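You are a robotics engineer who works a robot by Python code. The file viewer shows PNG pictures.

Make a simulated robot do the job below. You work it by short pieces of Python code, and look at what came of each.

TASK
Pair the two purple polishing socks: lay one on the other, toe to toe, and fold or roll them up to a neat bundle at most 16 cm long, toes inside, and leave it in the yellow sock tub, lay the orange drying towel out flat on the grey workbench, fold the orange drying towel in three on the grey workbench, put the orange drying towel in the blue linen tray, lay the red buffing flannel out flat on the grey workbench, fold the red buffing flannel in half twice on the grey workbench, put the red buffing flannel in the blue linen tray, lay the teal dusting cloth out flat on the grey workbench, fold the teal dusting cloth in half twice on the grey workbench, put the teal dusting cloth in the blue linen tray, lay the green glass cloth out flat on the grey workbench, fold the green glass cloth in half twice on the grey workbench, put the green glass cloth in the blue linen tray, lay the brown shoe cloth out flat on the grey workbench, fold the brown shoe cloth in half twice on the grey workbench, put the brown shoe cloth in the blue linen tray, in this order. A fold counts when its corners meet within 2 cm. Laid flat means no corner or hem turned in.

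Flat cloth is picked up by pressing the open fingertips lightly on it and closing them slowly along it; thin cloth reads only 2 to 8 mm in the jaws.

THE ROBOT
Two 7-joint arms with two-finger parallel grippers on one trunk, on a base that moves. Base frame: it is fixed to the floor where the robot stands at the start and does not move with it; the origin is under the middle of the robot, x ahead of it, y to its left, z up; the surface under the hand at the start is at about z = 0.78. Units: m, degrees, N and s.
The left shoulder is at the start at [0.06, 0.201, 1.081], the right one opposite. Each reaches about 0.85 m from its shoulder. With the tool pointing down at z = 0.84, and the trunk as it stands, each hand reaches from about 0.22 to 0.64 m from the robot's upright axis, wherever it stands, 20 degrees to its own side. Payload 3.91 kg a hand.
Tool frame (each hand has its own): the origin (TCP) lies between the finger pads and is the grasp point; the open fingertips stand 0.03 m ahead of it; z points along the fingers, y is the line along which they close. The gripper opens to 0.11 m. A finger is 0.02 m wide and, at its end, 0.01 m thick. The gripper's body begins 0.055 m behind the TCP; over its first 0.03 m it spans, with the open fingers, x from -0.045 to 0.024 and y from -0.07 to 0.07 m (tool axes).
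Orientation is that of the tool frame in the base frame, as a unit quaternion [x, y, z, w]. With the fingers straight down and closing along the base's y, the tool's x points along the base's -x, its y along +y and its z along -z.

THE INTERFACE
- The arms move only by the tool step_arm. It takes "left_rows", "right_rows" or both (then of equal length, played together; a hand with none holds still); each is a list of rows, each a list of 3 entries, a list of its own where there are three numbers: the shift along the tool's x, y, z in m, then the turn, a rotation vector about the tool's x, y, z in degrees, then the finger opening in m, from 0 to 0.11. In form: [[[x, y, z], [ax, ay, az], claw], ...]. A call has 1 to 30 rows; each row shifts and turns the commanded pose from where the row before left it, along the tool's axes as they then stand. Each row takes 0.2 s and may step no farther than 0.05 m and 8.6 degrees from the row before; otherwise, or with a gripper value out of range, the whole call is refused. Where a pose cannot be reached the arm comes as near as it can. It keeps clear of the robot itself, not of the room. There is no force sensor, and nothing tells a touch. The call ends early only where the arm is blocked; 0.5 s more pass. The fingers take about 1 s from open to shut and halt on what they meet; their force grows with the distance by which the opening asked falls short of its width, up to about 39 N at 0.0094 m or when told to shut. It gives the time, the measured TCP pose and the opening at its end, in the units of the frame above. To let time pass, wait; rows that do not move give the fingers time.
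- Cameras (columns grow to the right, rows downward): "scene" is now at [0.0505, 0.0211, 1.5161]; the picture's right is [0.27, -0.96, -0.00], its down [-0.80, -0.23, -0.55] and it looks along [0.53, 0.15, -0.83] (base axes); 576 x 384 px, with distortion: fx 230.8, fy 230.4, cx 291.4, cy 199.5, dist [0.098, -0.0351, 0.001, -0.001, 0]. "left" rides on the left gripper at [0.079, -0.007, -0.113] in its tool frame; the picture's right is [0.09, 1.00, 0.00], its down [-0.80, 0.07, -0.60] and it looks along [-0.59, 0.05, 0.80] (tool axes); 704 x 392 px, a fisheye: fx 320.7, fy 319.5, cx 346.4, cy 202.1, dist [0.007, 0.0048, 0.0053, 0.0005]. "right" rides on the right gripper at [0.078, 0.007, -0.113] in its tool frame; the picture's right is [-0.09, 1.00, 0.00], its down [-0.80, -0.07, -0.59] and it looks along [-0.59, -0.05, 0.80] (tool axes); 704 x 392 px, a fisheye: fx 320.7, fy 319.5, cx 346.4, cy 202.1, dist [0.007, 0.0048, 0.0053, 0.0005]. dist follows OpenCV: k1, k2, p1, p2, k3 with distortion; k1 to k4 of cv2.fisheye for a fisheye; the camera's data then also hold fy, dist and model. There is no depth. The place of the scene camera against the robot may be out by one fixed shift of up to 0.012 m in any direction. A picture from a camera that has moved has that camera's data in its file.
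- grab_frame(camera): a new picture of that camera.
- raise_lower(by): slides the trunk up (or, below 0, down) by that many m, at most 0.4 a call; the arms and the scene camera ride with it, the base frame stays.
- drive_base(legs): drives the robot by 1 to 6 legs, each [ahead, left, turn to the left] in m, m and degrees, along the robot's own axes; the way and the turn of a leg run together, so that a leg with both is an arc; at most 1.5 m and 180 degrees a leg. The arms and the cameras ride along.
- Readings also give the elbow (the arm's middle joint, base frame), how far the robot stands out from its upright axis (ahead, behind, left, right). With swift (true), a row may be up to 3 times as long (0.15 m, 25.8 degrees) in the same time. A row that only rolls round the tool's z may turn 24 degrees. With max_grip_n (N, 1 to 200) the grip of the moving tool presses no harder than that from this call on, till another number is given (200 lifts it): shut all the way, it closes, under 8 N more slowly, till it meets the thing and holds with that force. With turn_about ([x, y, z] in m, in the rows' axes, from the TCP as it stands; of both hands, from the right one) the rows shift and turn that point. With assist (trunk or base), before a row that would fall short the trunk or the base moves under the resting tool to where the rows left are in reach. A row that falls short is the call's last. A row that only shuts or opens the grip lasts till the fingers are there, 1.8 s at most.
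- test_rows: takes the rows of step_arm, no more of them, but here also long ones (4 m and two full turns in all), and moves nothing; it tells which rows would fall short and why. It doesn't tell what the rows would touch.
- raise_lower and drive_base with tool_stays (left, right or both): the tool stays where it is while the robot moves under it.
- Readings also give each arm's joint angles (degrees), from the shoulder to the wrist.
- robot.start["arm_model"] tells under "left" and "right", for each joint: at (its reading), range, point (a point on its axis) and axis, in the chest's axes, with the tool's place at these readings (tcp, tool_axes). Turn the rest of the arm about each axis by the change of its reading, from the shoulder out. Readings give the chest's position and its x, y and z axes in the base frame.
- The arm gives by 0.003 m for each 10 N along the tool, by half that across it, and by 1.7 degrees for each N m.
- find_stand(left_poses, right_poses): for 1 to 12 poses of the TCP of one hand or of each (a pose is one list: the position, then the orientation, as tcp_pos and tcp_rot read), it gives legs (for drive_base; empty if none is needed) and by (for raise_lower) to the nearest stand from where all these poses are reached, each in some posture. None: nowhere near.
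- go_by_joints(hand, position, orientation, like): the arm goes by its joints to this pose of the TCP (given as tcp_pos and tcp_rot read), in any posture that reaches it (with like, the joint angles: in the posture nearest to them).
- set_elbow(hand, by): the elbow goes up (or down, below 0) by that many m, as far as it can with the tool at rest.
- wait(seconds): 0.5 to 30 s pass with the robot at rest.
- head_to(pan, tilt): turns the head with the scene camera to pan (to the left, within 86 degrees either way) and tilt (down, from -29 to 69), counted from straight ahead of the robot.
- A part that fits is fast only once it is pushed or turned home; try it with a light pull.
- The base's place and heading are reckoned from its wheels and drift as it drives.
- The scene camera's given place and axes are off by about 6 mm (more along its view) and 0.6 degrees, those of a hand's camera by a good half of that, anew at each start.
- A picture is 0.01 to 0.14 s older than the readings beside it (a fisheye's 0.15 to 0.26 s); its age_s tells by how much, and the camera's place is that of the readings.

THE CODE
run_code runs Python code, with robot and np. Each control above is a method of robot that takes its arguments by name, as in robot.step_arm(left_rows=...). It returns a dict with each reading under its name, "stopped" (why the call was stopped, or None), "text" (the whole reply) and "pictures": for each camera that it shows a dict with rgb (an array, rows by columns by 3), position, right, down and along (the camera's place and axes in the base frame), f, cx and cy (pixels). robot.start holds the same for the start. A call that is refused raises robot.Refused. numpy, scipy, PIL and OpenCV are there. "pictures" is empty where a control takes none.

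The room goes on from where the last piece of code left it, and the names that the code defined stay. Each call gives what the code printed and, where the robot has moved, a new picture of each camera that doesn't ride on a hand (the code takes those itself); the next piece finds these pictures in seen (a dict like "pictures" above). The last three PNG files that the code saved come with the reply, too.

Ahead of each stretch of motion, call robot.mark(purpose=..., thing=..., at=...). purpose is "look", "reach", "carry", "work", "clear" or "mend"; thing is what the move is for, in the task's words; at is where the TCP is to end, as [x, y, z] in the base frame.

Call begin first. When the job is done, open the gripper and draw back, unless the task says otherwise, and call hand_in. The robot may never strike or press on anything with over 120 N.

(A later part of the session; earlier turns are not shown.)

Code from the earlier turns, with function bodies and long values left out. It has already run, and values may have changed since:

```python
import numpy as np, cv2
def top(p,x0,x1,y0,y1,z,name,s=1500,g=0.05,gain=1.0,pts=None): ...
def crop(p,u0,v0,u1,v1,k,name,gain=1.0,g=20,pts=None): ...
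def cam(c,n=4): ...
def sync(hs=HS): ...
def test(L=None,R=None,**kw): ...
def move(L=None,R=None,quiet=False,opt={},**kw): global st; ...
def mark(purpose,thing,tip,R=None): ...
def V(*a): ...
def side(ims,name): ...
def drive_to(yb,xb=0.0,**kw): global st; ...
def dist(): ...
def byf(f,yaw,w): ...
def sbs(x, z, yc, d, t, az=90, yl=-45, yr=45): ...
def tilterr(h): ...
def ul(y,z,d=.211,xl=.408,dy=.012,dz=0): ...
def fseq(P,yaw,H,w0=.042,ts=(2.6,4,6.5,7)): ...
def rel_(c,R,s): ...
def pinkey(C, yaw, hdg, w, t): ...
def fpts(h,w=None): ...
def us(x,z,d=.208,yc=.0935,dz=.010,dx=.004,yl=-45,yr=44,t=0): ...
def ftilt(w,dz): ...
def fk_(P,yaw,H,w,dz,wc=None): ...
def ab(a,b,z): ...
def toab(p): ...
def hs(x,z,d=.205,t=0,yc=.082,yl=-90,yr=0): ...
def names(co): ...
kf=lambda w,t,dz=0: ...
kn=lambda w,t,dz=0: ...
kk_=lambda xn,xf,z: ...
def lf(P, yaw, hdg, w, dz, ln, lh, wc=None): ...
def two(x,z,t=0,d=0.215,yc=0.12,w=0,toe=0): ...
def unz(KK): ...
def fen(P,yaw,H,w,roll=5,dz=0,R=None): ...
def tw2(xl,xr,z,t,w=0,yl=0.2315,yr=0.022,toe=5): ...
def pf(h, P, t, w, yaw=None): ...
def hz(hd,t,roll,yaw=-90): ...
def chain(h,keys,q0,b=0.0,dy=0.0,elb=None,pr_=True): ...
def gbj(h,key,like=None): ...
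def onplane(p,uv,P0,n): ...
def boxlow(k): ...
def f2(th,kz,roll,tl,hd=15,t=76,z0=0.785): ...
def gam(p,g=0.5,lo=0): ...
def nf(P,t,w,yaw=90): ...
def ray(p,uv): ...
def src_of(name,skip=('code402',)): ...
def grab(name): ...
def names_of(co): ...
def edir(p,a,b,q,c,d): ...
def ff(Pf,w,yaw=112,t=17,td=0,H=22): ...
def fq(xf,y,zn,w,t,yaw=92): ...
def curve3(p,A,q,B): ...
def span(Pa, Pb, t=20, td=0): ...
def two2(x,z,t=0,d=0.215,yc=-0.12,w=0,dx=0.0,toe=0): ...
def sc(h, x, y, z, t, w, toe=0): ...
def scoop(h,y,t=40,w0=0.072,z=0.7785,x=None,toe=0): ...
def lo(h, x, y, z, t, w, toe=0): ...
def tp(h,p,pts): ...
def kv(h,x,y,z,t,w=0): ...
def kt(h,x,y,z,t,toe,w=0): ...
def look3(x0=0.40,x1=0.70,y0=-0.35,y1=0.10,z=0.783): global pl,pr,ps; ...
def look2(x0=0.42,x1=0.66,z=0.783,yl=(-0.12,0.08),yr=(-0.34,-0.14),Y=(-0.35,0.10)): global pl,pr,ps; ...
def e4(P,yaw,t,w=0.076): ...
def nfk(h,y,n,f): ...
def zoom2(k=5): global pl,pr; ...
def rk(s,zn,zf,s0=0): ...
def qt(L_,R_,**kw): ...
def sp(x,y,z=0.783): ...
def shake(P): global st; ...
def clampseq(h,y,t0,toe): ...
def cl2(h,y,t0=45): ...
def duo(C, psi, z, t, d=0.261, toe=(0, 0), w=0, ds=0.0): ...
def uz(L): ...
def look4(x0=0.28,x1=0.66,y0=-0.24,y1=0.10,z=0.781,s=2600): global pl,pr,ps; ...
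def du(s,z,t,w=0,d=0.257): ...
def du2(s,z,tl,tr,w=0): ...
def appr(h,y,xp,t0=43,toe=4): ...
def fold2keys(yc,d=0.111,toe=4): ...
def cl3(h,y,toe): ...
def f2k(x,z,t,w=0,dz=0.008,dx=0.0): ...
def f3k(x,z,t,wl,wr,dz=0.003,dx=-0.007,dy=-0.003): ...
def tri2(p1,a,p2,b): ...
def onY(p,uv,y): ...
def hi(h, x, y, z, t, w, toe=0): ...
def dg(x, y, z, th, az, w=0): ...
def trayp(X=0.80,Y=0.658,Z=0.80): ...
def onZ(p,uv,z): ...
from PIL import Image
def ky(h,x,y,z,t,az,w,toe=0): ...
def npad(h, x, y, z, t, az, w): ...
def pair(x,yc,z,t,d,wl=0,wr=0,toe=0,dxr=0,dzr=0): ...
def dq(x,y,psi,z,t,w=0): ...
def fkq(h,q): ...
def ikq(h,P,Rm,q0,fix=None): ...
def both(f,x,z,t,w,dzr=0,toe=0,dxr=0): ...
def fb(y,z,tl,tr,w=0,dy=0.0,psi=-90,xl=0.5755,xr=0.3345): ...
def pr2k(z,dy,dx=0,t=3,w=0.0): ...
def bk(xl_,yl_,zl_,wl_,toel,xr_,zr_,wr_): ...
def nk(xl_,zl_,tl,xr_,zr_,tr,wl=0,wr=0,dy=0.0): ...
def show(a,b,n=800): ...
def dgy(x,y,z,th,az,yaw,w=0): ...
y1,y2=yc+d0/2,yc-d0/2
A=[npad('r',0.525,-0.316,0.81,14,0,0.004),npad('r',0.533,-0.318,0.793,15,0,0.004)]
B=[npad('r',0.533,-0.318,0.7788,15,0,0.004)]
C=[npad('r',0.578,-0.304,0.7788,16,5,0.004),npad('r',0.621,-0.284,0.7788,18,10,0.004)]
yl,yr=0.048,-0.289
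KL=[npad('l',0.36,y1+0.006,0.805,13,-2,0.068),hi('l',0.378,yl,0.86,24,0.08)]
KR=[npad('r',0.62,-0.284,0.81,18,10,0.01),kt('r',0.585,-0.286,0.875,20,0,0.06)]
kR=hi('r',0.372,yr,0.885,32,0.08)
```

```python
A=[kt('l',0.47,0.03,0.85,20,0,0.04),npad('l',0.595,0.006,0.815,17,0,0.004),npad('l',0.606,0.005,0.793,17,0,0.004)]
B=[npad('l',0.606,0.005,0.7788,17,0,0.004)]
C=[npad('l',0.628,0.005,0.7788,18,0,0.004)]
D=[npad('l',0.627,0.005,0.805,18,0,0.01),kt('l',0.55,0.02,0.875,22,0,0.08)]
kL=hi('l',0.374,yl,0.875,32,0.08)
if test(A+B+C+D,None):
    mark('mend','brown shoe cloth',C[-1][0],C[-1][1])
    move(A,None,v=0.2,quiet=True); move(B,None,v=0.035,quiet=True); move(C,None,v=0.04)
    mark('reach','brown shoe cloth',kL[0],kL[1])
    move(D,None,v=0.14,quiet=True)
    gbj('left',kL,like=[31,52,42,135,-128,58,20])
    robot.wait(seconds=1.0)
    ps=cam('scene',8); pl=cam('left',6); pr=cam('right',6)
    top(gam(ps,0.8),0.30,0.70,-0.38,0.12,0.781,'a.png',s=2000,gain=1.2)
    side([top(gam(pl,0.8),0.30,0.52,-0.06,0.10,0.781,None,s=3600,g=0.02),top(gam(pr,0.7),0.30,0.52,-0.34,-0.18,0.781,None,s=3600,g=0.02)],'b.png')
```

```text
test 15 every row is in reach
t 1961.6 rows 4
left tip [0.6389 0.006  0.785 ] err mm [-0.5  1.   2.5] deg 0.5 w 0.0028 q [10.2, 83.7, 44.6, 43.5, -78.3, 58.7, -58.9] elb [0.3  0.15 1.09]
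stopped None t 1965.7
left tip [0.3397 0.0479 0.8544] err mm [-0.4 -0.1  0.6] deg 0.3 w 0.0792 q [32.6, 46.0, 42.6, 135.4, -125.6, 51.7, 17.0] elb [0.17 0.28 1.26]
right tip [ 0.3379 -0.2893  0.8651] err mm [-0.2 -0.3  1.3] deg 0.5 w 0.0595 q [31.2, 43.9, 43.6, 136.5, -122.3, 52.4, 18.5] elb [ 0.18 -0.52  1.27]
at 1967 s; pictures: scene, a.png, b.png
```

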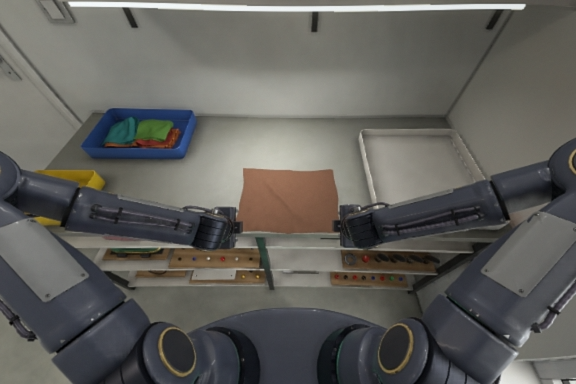

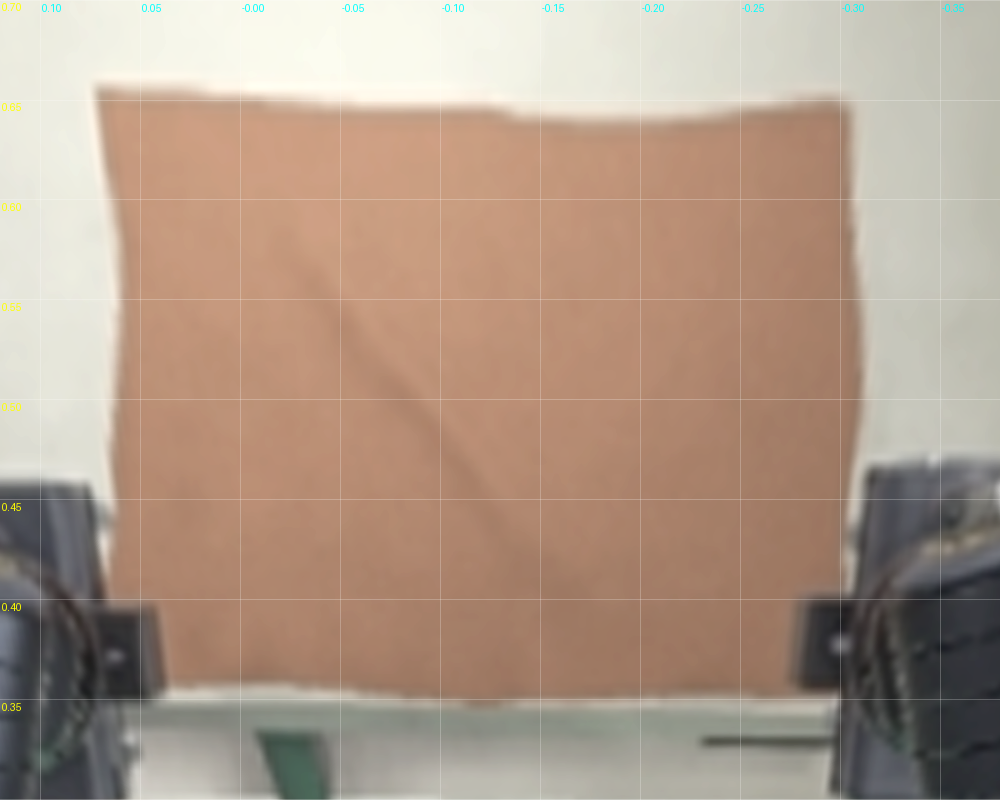

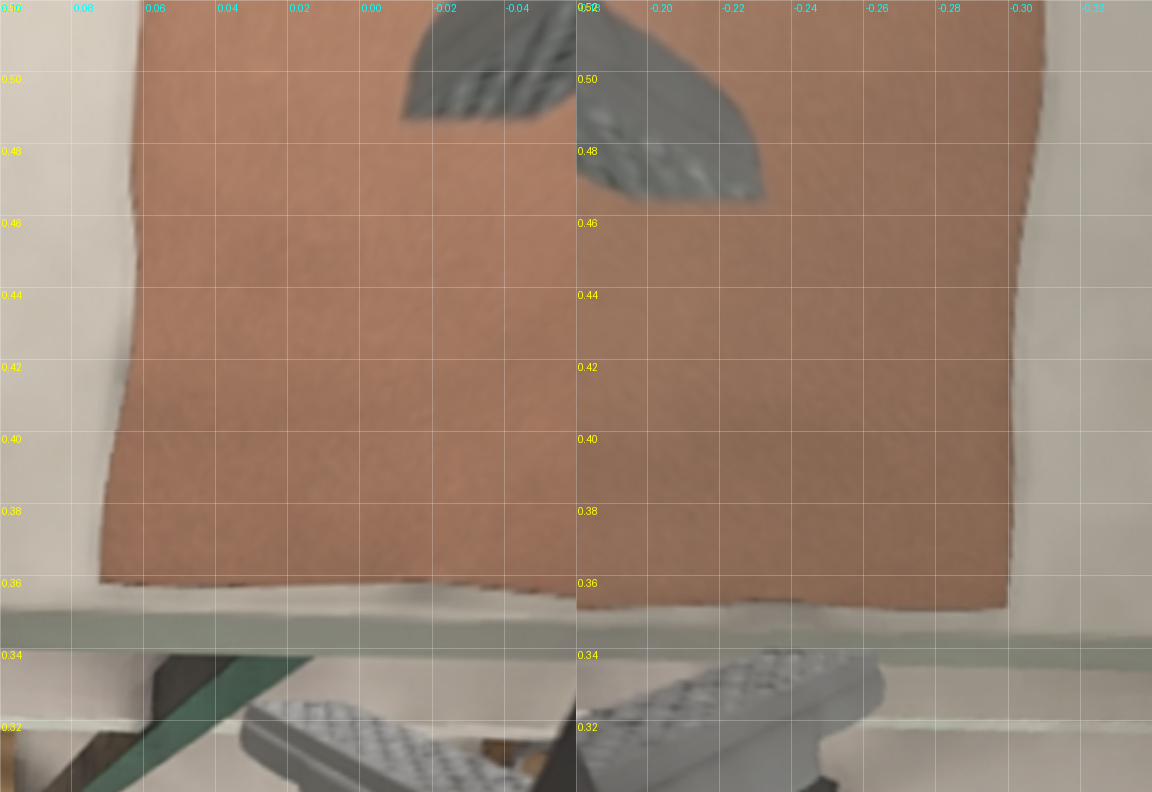

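```python
t=41; yl,yr=0.052,-0.280; eL,eR=0.350,0.3435
def be(f,dx,z,w,t=41,dzr=0,toe=0): return [f('l',eL+dx,yl,z,t,w,toe),f('r',eR+dx,yr,z+dzr,t,w,toe)]
A=[be(hi,0.040,0.825,0.08,37),be(hi,0.047,0.793,0.08)]
B=[be(hi,0.047,0.7795,0.08,dzr=-0.0005)]
C=[be(hi,0.012,0.7795,0.08,dzr=-0.0005)]
D=[be(lo,-0.050,0.735,0.086),be(lo,-0.027,0.737,0.086),be(lo,-0.012,0.745,0.079)]
E=[be(lo,-0.012,0.757,0.064),be(lo,-0.0135,0.766,0.05),be(lo,-0.012,0.777,0.036),be(lo,-0.009,0.787,0.02)]
if test(*uz(A+B+C+D+E)):
    a,b=uz(B); mark('reach','brown shoe cloth',a[-1][0],a[-1][1])
    move(*uz(A),v=0.10,quiet=True); move(*uz(B),v=0.03)
    a,b=uz(C); mark('work','brown shoe cloth',a[-1][0],a[-1][1])
    move(*uz(C),v=0.04,quiet=True); move(*uz(D),v=0.05)
    robot.wait(seconds=0.5)
    pl=cam('left',6); pr=cam('right',6)
    side([crop(gam(pl,0.8),220,50,480,250,3,None,g=20),crop(gam(pr,0.7),220,50,480,250,3,None,g=20)],'b.png')
```

```text
test 13 every row is in reach
t 1970.0 rows 4
left tip [0.3678 0.0522 0.7553] err mm [1.  0.2 2. ] deg 0.2 w 0.0797 q [37.4, 70.1, 31.1, 128.2, -161.1, 63.9, 27.7] elb [0.22 0.3  1.12]
right tip [ 0.361  -0.2798  0.7549] err mm [0.7 0.2 2.1] deg 0.4 w 0.08 q [33.1, 71.7, 29.4, 129.7, -160.5, 68.7, 32.6] elb [ 0.25 -0.53  1.12]
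t 1973.4 rows 6
left tip [0.3677 0.0519 0.7714] err mm [-0.1 -0.1  0.4] deg 0.4 w 0.0785 q [42.0, 70.0, 38.7, 129.7, -156.3, 65.2, 20.0] elb [0.2  0.31 1.11]
right tip [ 0.3607 -0.2794  0.7708] err mm [-0.6  0.6 -0.2] deg 0.1 w 0.0793 q [32.2, 68.1, 31.4, 131.6, -156.4, 67.9, 32.0] elb [ 0.24 -0.52  1.14]
at 1974 s; pictures: scene, b.png
```

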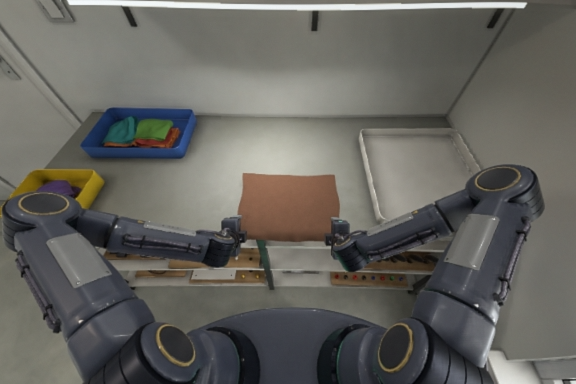

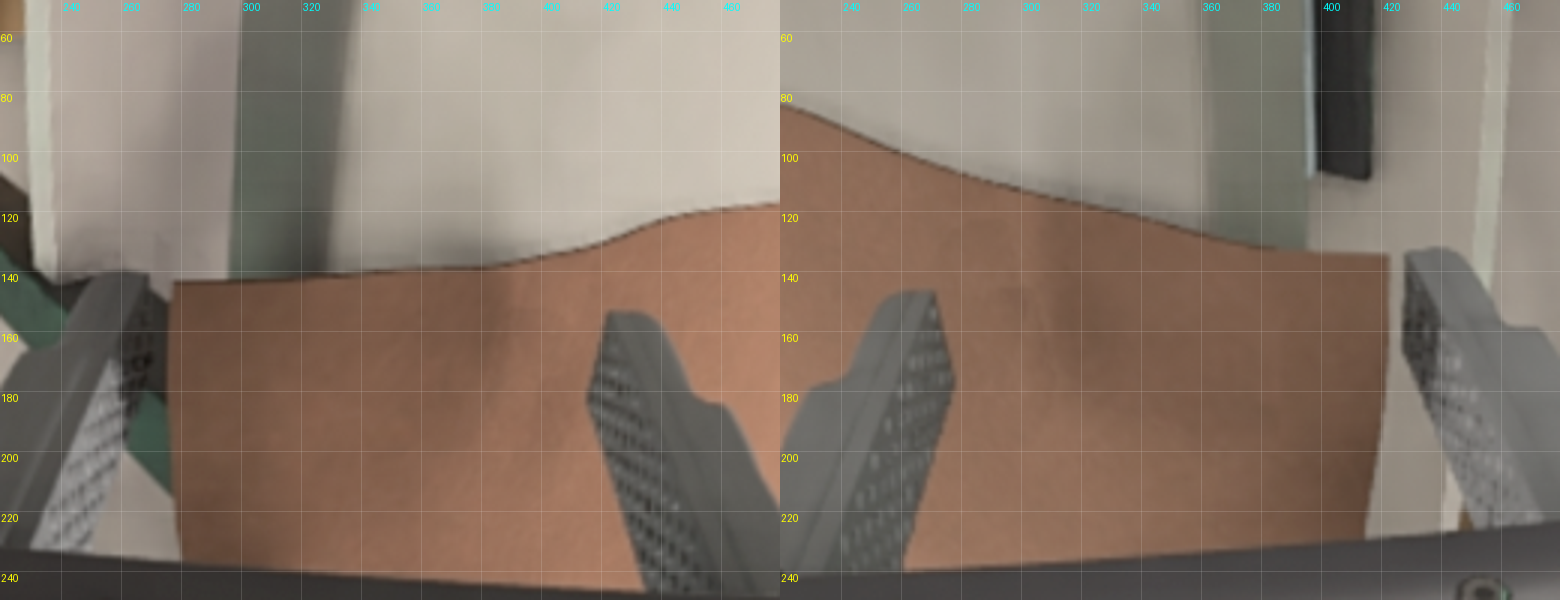

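```python
a,b=uz(E); mark('reach','brown shoe cloth',a[-1][0],a[-1][1])
move(a,b,v=0.04)
robot.wait(seconds=0.5)
pl=cam('left',6); pr=cam('right',6)
side([crop(gam(pl,0.8),260,70,440,250,4,None,g=20),crop(gam(pr,0.7),260,70,440,250,4,None,g=20)],'b.png')
```

```text
t 1975.5 rows 6
left tip [0.3495 0.0521 0.7946] err mm [0.9 0.1 1. ] deg 0.3 w 0.0202 q [42.4, 66.6, 40.6, 135.1, -154.4, 67.6, 21.3] elb [0.19 0.32 1.13]
right tip [ 0.3405 -0.28    0.7935] err mm [-1.6 -0.  -0.1] deg 0.2 w 0.0205 q [31.9, 64.6, 33.2, 136.7, -153.8, 69.8, 33.0] elb [ 0.24 -0.53  1.16]
at 1976 s; pictures: scene, b.png
```

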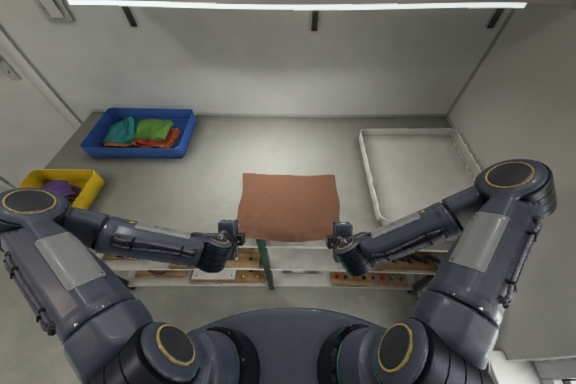

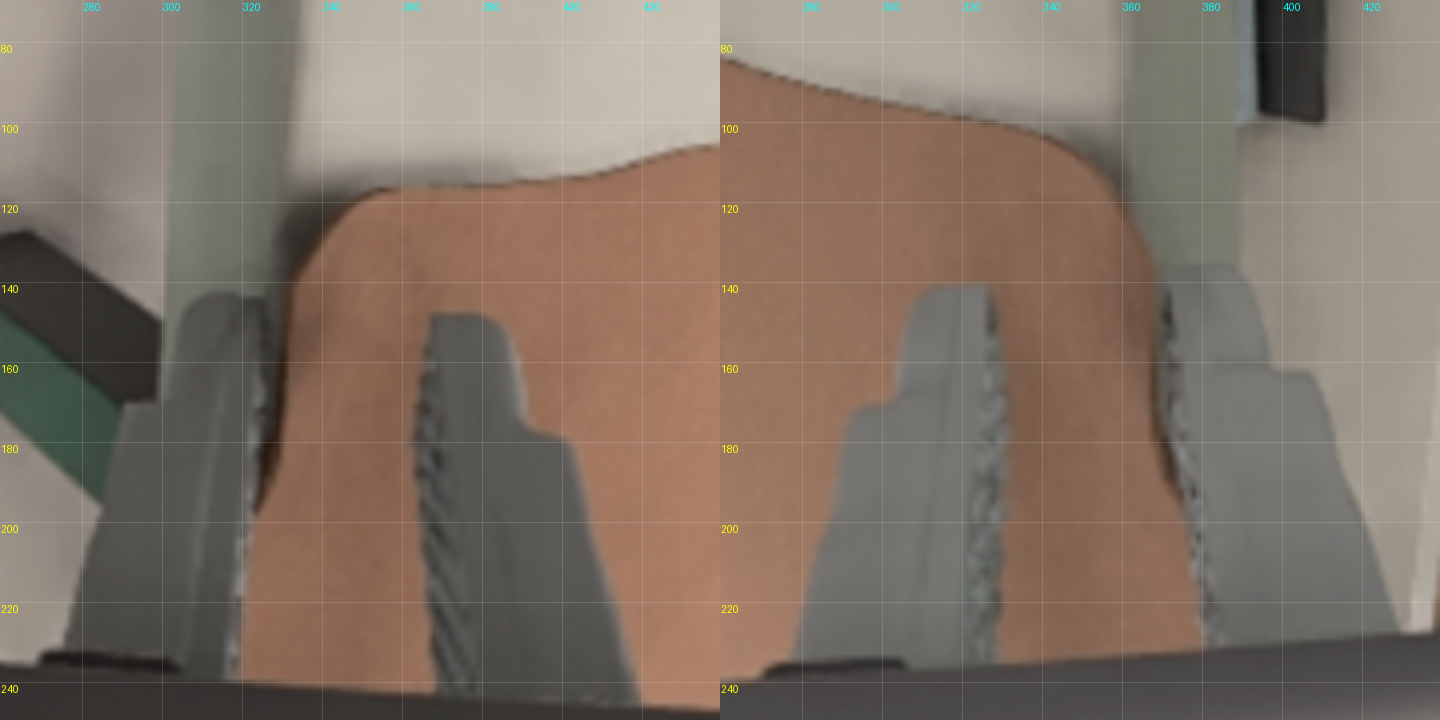

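```python
F=[be(lo,-0.0085,0.790,0.008),be(lo,-0.008,0.792,0.0)]
move(*uz(F),v=0.02)
ycB=(yl+yr)/2; dG=0.330
UP=[dq(0.362,ycB,-0.6,0.85,37),dq(0.39,ycB,0,0.95,31),dq(0.425,ycB+0.005,-3,1.06,26),dq(0.435,ycB+0.01,-6,1.085,24)]
def foldX(s):
    TU=[dq(0.52+s,-0.04,-30,1.085,22),dq(0.515+s,0.11,-68,1.074,16)]
    LA=[dq(0.52+s,0.095,-68,1.053,16),dq(0.533+s,0.05,-69,1.035,16),dq(0.532+s,0.002,-74,1.003,16),dq(0.523+s,-0.056,-84,0.958,16),dq(0.513+s,-0.115,-90,0.908,16)]
    return TU,LA
print(qt(*uz(UP)))
for s in (-0.08,-0.095):
    TU,LA=foldX(s)
    print(s,qt(*uz(UP+TU)))
    print(s,qt(*uz(UP+TU+LA),v=0.3))
```

```text
t 1977.1 rows 4
left tip [0.3431 0.052  0.7935] err mm [1.1 0.  1.5] deg 0.3 w 0.0019 q [42.6, 66.9, 40.1, 136.0, -155.1, 68.3, 21.8] elb [0.19 0.32 1.13]
right tip [ 0.3338 -0.2809  0.7917] err mm [-1.7 -0.9 -0.3] deg 0.1 w 0.0019 q [31.9, 65.5, 32.7, 137.7, -154.9, 71.5, 33.8] elb [ 0.24 -0.53  1.15]
(True, 'test 10 every row is in reach\n')
-0.08 (False, 'test 19 left hand would fall short: row 19 (row 19: joint 4 at its end (1 is at the shoulder); short by 0.004 m and 1.0 degrees; the last pose is in reach with the trunk moved by 0.05 m; with assist the robot looks for a place from which the rows are in reach)')
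-0.08 (False, 'test 31 left hand would fall short: row 11, 12 (row 11: the arm is stretched; short by 0.007 m and 2.0 degrees; another posture of the arm reaches the last pose; with assist the robot looks for a place from which the rows are in reach)\n')
-0.095 (True, 'test 19 every row is in reach\n')
-0.095 (True, 'test 31 every row is in reach\n')
at 1977 s; pictures: scene
```

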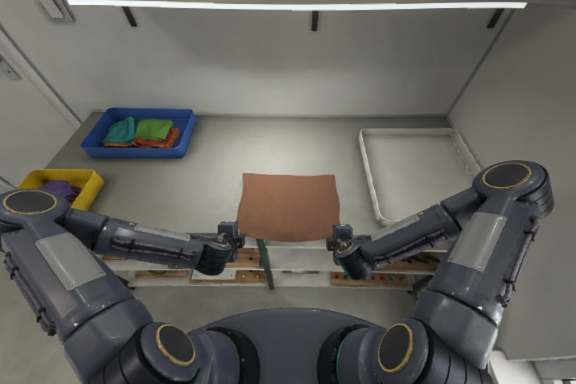

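```python
a,b=uz(UP); mark('work','brown shoe cloth',V(0.668,0.17,1.074),a[-1][1])
move(a,b,v=0.13,om=30)
drive_to(-0.1283,xb=0.007); sync()
TU,LA=foldX(0.0)
if test(*uz(TU+LA),v=0.3):
    move(*uz(TU),v=0.13,om=30)
    robot.wait(seconds=1.5)
    ps=cam('scene',8); pr=cam('right',4); pl=cam('left',4)
    side([Image.fromarray(gam(pl,0.7)['rgb'].astype(np.uint8)),Image.fromarray(gam(pr,0.7)['rgb'].astype(np.uint8))],'c.png')
```

```text
t 1980.4 rows 14
left tip [0.4541 0.0593 1.0854] err mm [ 1.8 -0.8  0.4] deg 0.3 w 0.0018 q [34.6, 34.5, 69.8, 93.2, -63.0, 70.2, -52.0] elb [0.12 0.28 1.31]
right tip [ 0.4179 -0.2677  1.0842] err mm [ 0.1  0.4 -0.8] deg 0.4 w 0.0019 q [24.0, 26.8, 60.5, 100.5, -60.4, 69.0, -30.4] elb [ 0.11 -0.49  1.34]
stopped None t 1981.9 base [ 0.0105 -0.1297  0.6   ]
left tip [0.5541 0.0601 1.0839] err mm [ 1.8 -0.8  0.4] deg 0.3 w 0.0018 q [34.6, 34.5, 69.7, 93.1, -63.0, 70.2, -51.9] elb [0.22 0.28 1.3 ]
right tip [ 0.5186 -0.2667  1.0822] err mm [ 0.1  0.4 -0.8] deg 0.4 w 0.0019 q [24.0, 26.7, 60.5, 100.5, -60.4, 69.0, -30.4] elb [ 0.22 -0.49  1.34]
test 21 every row is in reach
t 1986.3 rows 16
left tip [0.6684 0.1701 1.0747] err mm [ 0.4 -1.8  0.7] deg 0.2 w 0.0018 q [18.6, 60.8, 69.1, 25.7, -64.9, 102.2, -155.0] elb [0.35 0.22 1.21]
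right tip [0.3614 0.0474 1.0742] err mm [-0.7 -0.8  0.2] deg 0.1 w 0.0019 q [-41.0, 59.8, 42.2, 63.6, -49.7, 103.0, 59.6] elb [ 0.29 -0.2   1.31]
at 1988 s; pictures: scene, c.png
```

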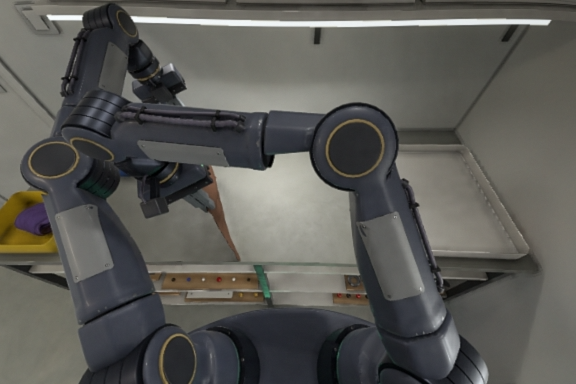

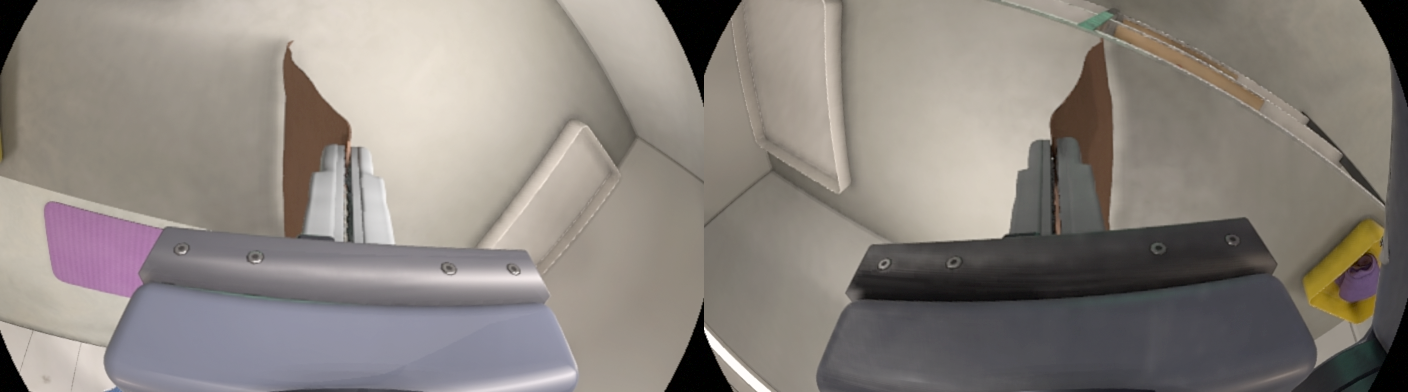

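```python
LA=[dq(0.52,0.095,-68,1.053,16),dq(0.533,0.05,-69,1.035,16),dq(0.532,-0.003,-74,1.003,16),dq(0.523,-0.07,-84,0.958,16),dq(0.513,-0.142,-90,0.908,17)]
a,b=uz(LA)
if test(a,b):
    mark('work','brown shoe cloth',a[-1][0],a[-1][1])
    move(a,b,v=0.08,om=20)
    robot.wait(seconds=0.5)
    ps=cam('scene',8); pr=cam('right',6); pl=cam('left',6)
    side([top(gam(pl,0.8),0.30,0.74,-0.18,0.12,0.781,None,s=2400,g=0.02),top(gam(pr,0.7),0.30,0.74,-0.18,0.12,0.781,None,s=2400,g=0.02)],'b.png')
    side([Image.fromarray(gam(pl,0.7)['rgb'].astype(np.uint8)),Image.fromarray(gam(pr,0.7)['rgb'].astype(np.uint8))],'c.png')
```

```text
test 11 every row is in reach
t 1993.8 rows 24
left tip [ 0.6789 -0.1431  0.9103] err mm [ 0.9 -1.1  2.3] deg 0.3 w 0.0018 q [-1.9, 84.0, 65.9, 31.1, -68.8, 84.4, -150.3] elb [0.41 0.08 1.12]
right tip [ 0.3474 -0.1416  0.9077] err mm [-0.6  0.4 -0.3] deg 0.4 w 0.0019 q [-16.0, 50.5, 35.1, 109.3, -53.1, 73.5, 86.1] elb [ 0.32 -0.33  1.31]
at 1994 s; pictures: scene, b.png, c.png
```

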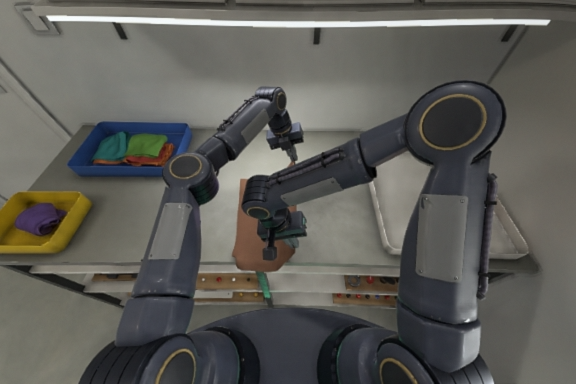

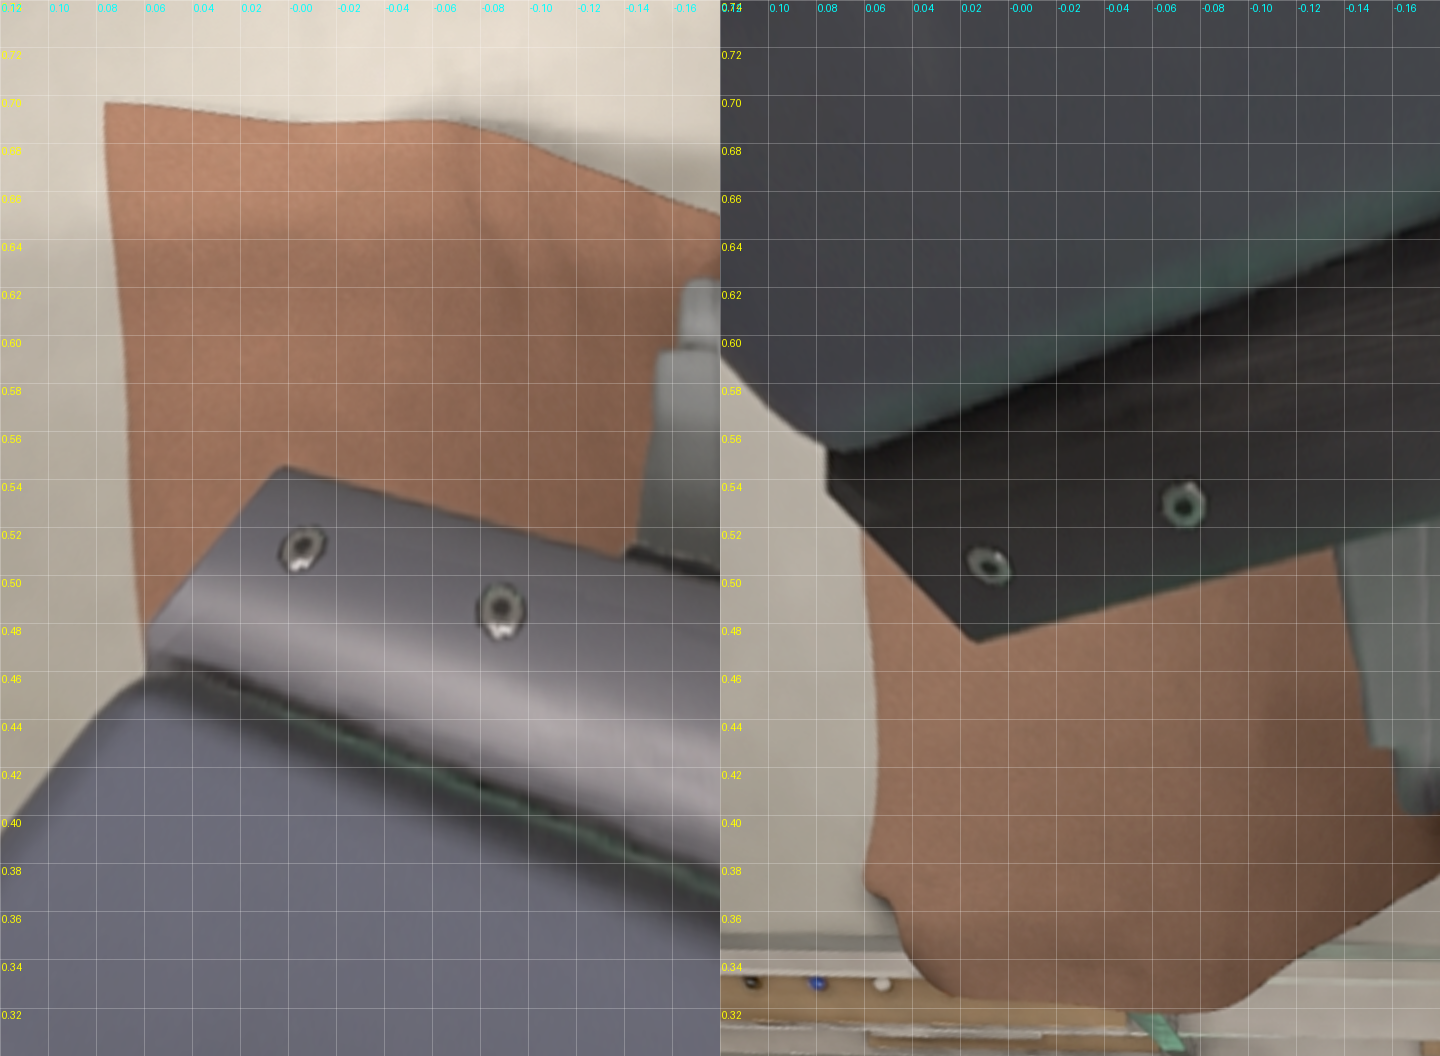

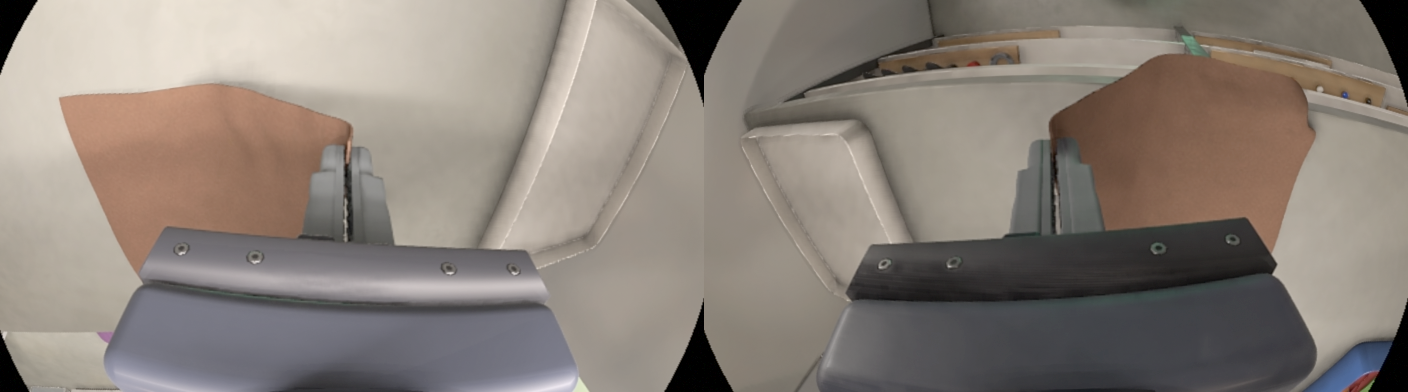

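```python
crop(gam(ps,0.8),215,225,305,290,12,'a.png')
crop(gam(pr,0.7),520,40,650,170,8,'b.png')
```

```text
at 1994 s; pictures: a.png, b.png
```

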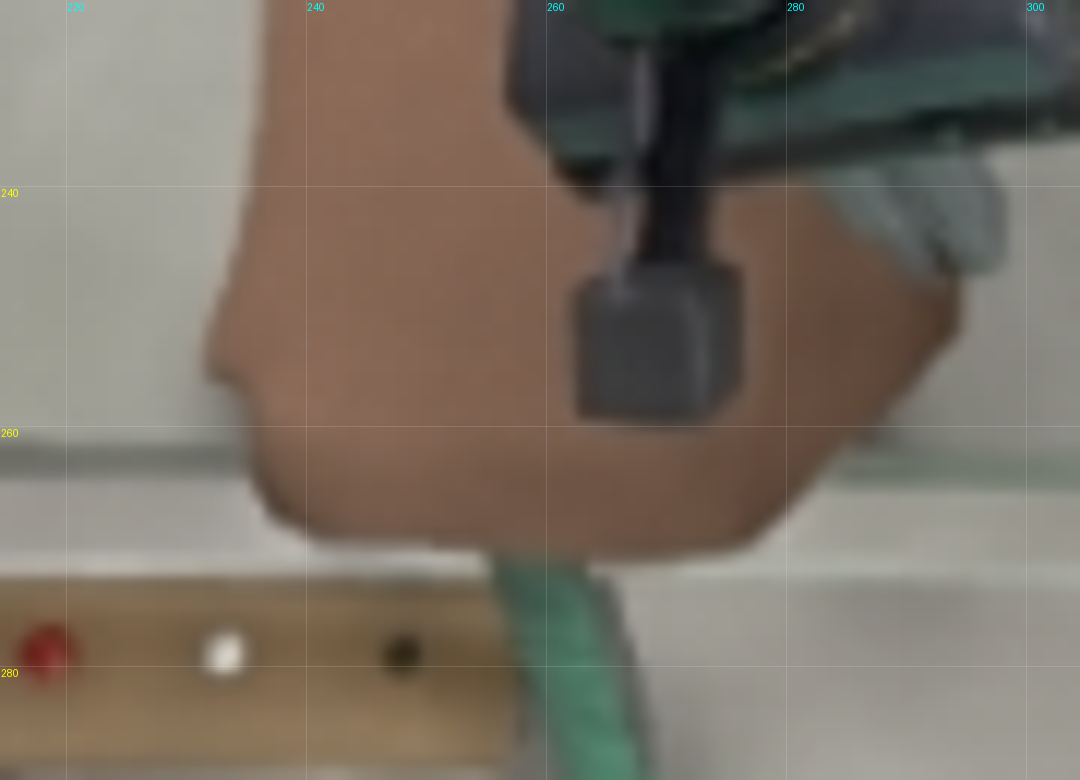

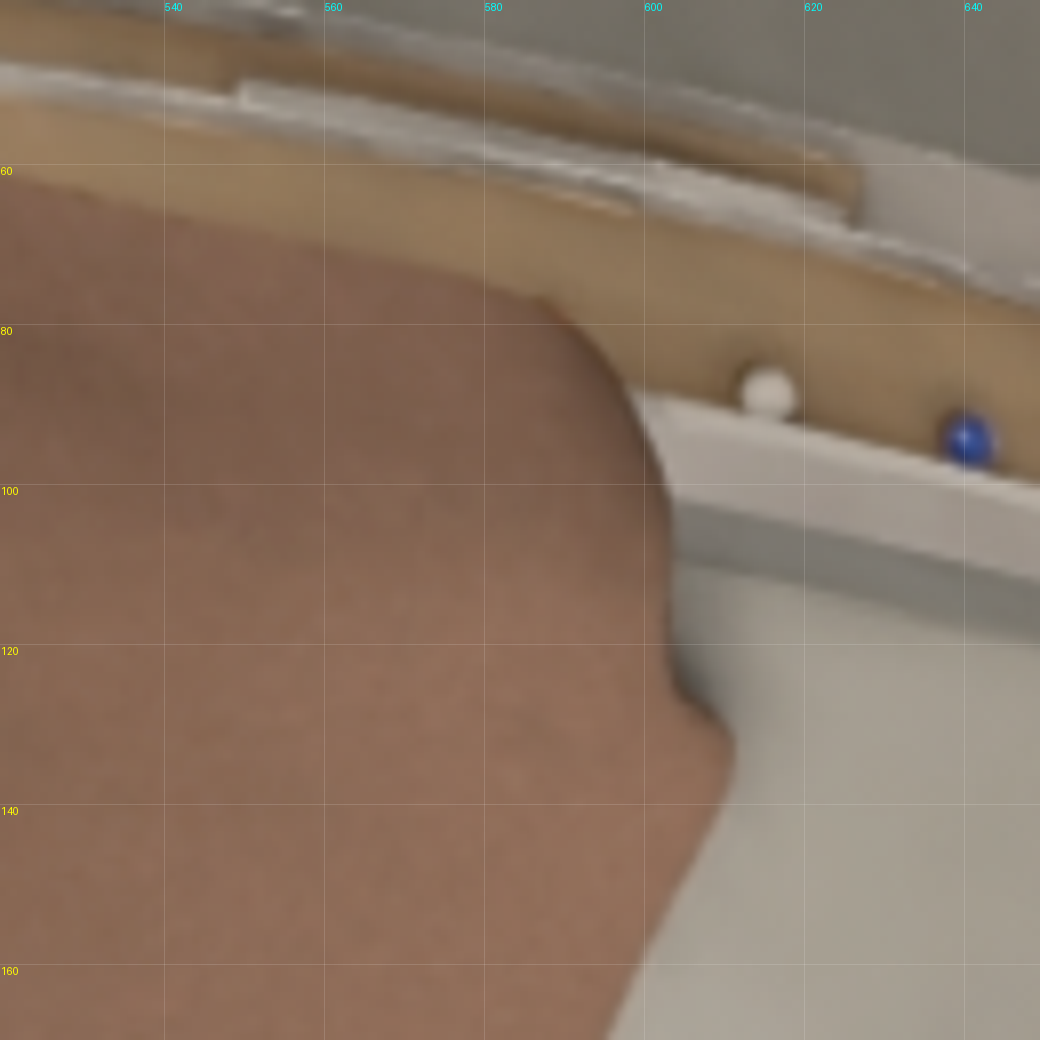

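```python
ok=False
for xx,tt in ((0.52,38),(0.516,38),(0.513,38),(0.513,42)):
    L=[dq((xx+0.513)/2,-0.175,-90,0.903,(17+tt)/2+1),dq(xx,-0.21,-90,0.897,tt)]
    ok,tx=qt(*uz(L)); print(xx,tt,ok,tx[:100])
    if ok: break
if ok:
    a,b=uz(L); mark('mend','brown shoe cloth',a[-1][0],a[-1][1])
    move(a,b,v=0.08,om=25)
    robot.wait(seconds=0.5)
    ps=cam('scene',8); pr=cam('right',6); pl=cam('left',6)
    side([top(gam(pl,0.8),0.30,0.74,-0.22,0.08,0.781,None,s=2400,g=0.02),top(gam(pr,0.7),0.30,0.74,-0.22,0.08,0.781,None,s=2400,g=0.02)],'b.png')
    crop(gam(ps,0.8),225,215,325,290,11,'a.png')
```

```text
0.52 38 True test 5 every row is in reach

t 1995.9 rows 6
left tip [ 0.6857 -0.2102  0.8974] err mm [ 0.7 -0.2  0.4] deg 0.2 w 0.0018 q [-0.5, 90.8, 74.2, 27.2, -59.5, 75.1, -157.4] elb [0.41 0.07 1.08]
right tip [ 0.3549 -0.2106  0.8992] err mm [-0.1 -0.6  2.2] deg 0.3 w 0.0019 q [-20.0, 55.8, 26.4, 108.0, -56.2, 86.4, 87.2] elb [ 0.34 -0.3   1.29]
at 1997 s; pictures: scene, b.png, a.png
```

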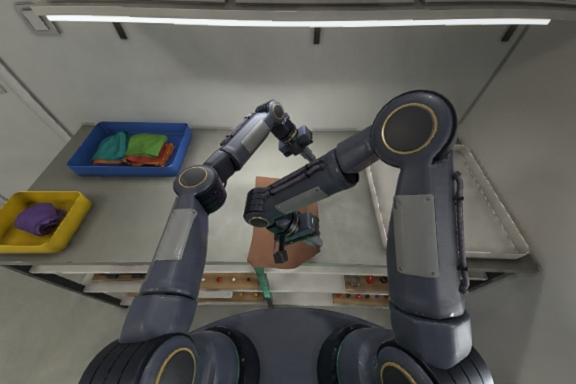

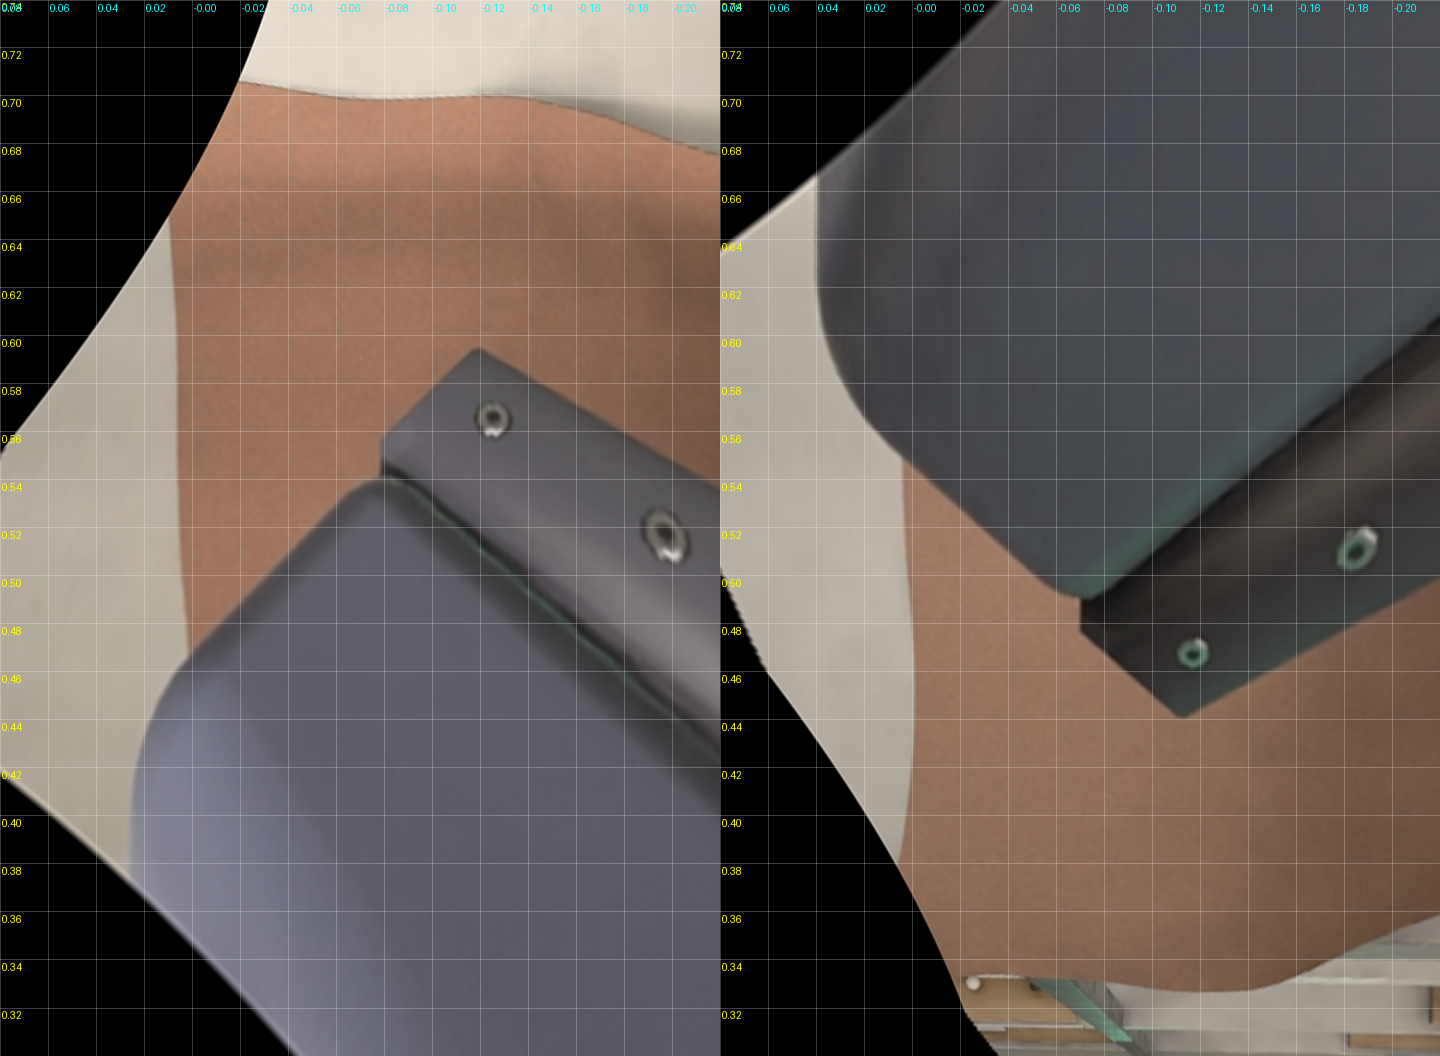

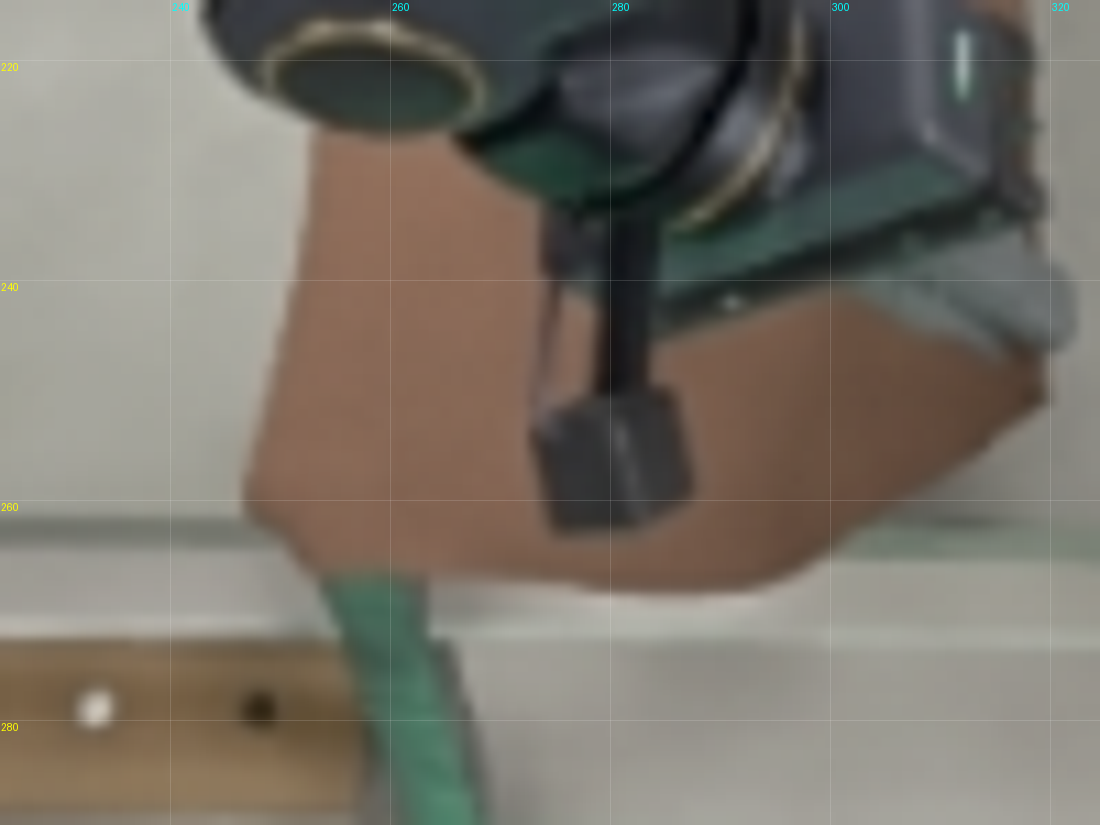

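```python
crop(gam(ps,0.8),240,165,300,205,14,'c.png')
print(onZ(ps,(256,177),0.781),onZ(ps,(246.7,260),0.781),onZ(ps,(254,266.7),0.775))
def fb2(y,z,tl,tr,w=0,dy=0.0,psi=-90,xl=0.686,xr=0.355): return [ky('l',xl,y+dy,z,tl,psi,w),ky('r',xr,y-dy,z,tr,psi,w)]
BK=[fb2(-0.15,0.905,31,26,0,0.001),fb2(-0.10,0.875,29,22,0,0.002,-89.5),fb2(-0.055,0.835,29,22,0,0.003,-89),fb2(-0.028,0.812,29,22,0,0.003,-89)]
if test(*uz(BK)):
    a,b=uz(BK); mark('work','brown shoe cloth',a[-1][0],a[-1][1])
    move(a,b,v=0.08,om=25)
    robot.wait(seconds=0.5)
    ps=cam('scene',8); pr=cam('right',6); pl=cam('left',6)
    side([top(gam(pl,0.8),0.56,0.74,-0.16,0.06,0.781,None,s=3600,g=0.02),top(gam(pr,0.7),0.30,0.48,-0.16,0.06,0.781,None,s=3600,g=0.02)],'b.png')
    side([Image.fromarray(gam(pl,0.7)['rgb'].astype(np.uint8)),Image.fromarray(gam(pr,0.7)['rgb'].astype(np.uint8))],'a.png')
```

```text
[0.704 0.012 0.781] [0.353 0.009 0.781] [ 0.333 -0.015  0.775]
test 7 every row is in reach
t 2001.0 rows 15
left tip [ 0.6852 -0.0252  0.8126] err mm [-0.8 -0.2  0.6] deg 0.2 w 0.0018 q [18.6, 88.9, 69.3, 36.6, -63.5, 76.4, -166.0] elb [0.39 0.18 1.05]
right tip [ 0.3553 -0.0301  0.8112] err mm [ 0.3  0.9 -0.8] deg 0.3 w 0.0019 q [-30.7, 76.0, 28.7, 85.5, -56.7, 76.1, 90.1] elb [ 0.35 -0.2   1.21]
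at 2002 s; pictures: scene, c.png, b.png, a.png
```

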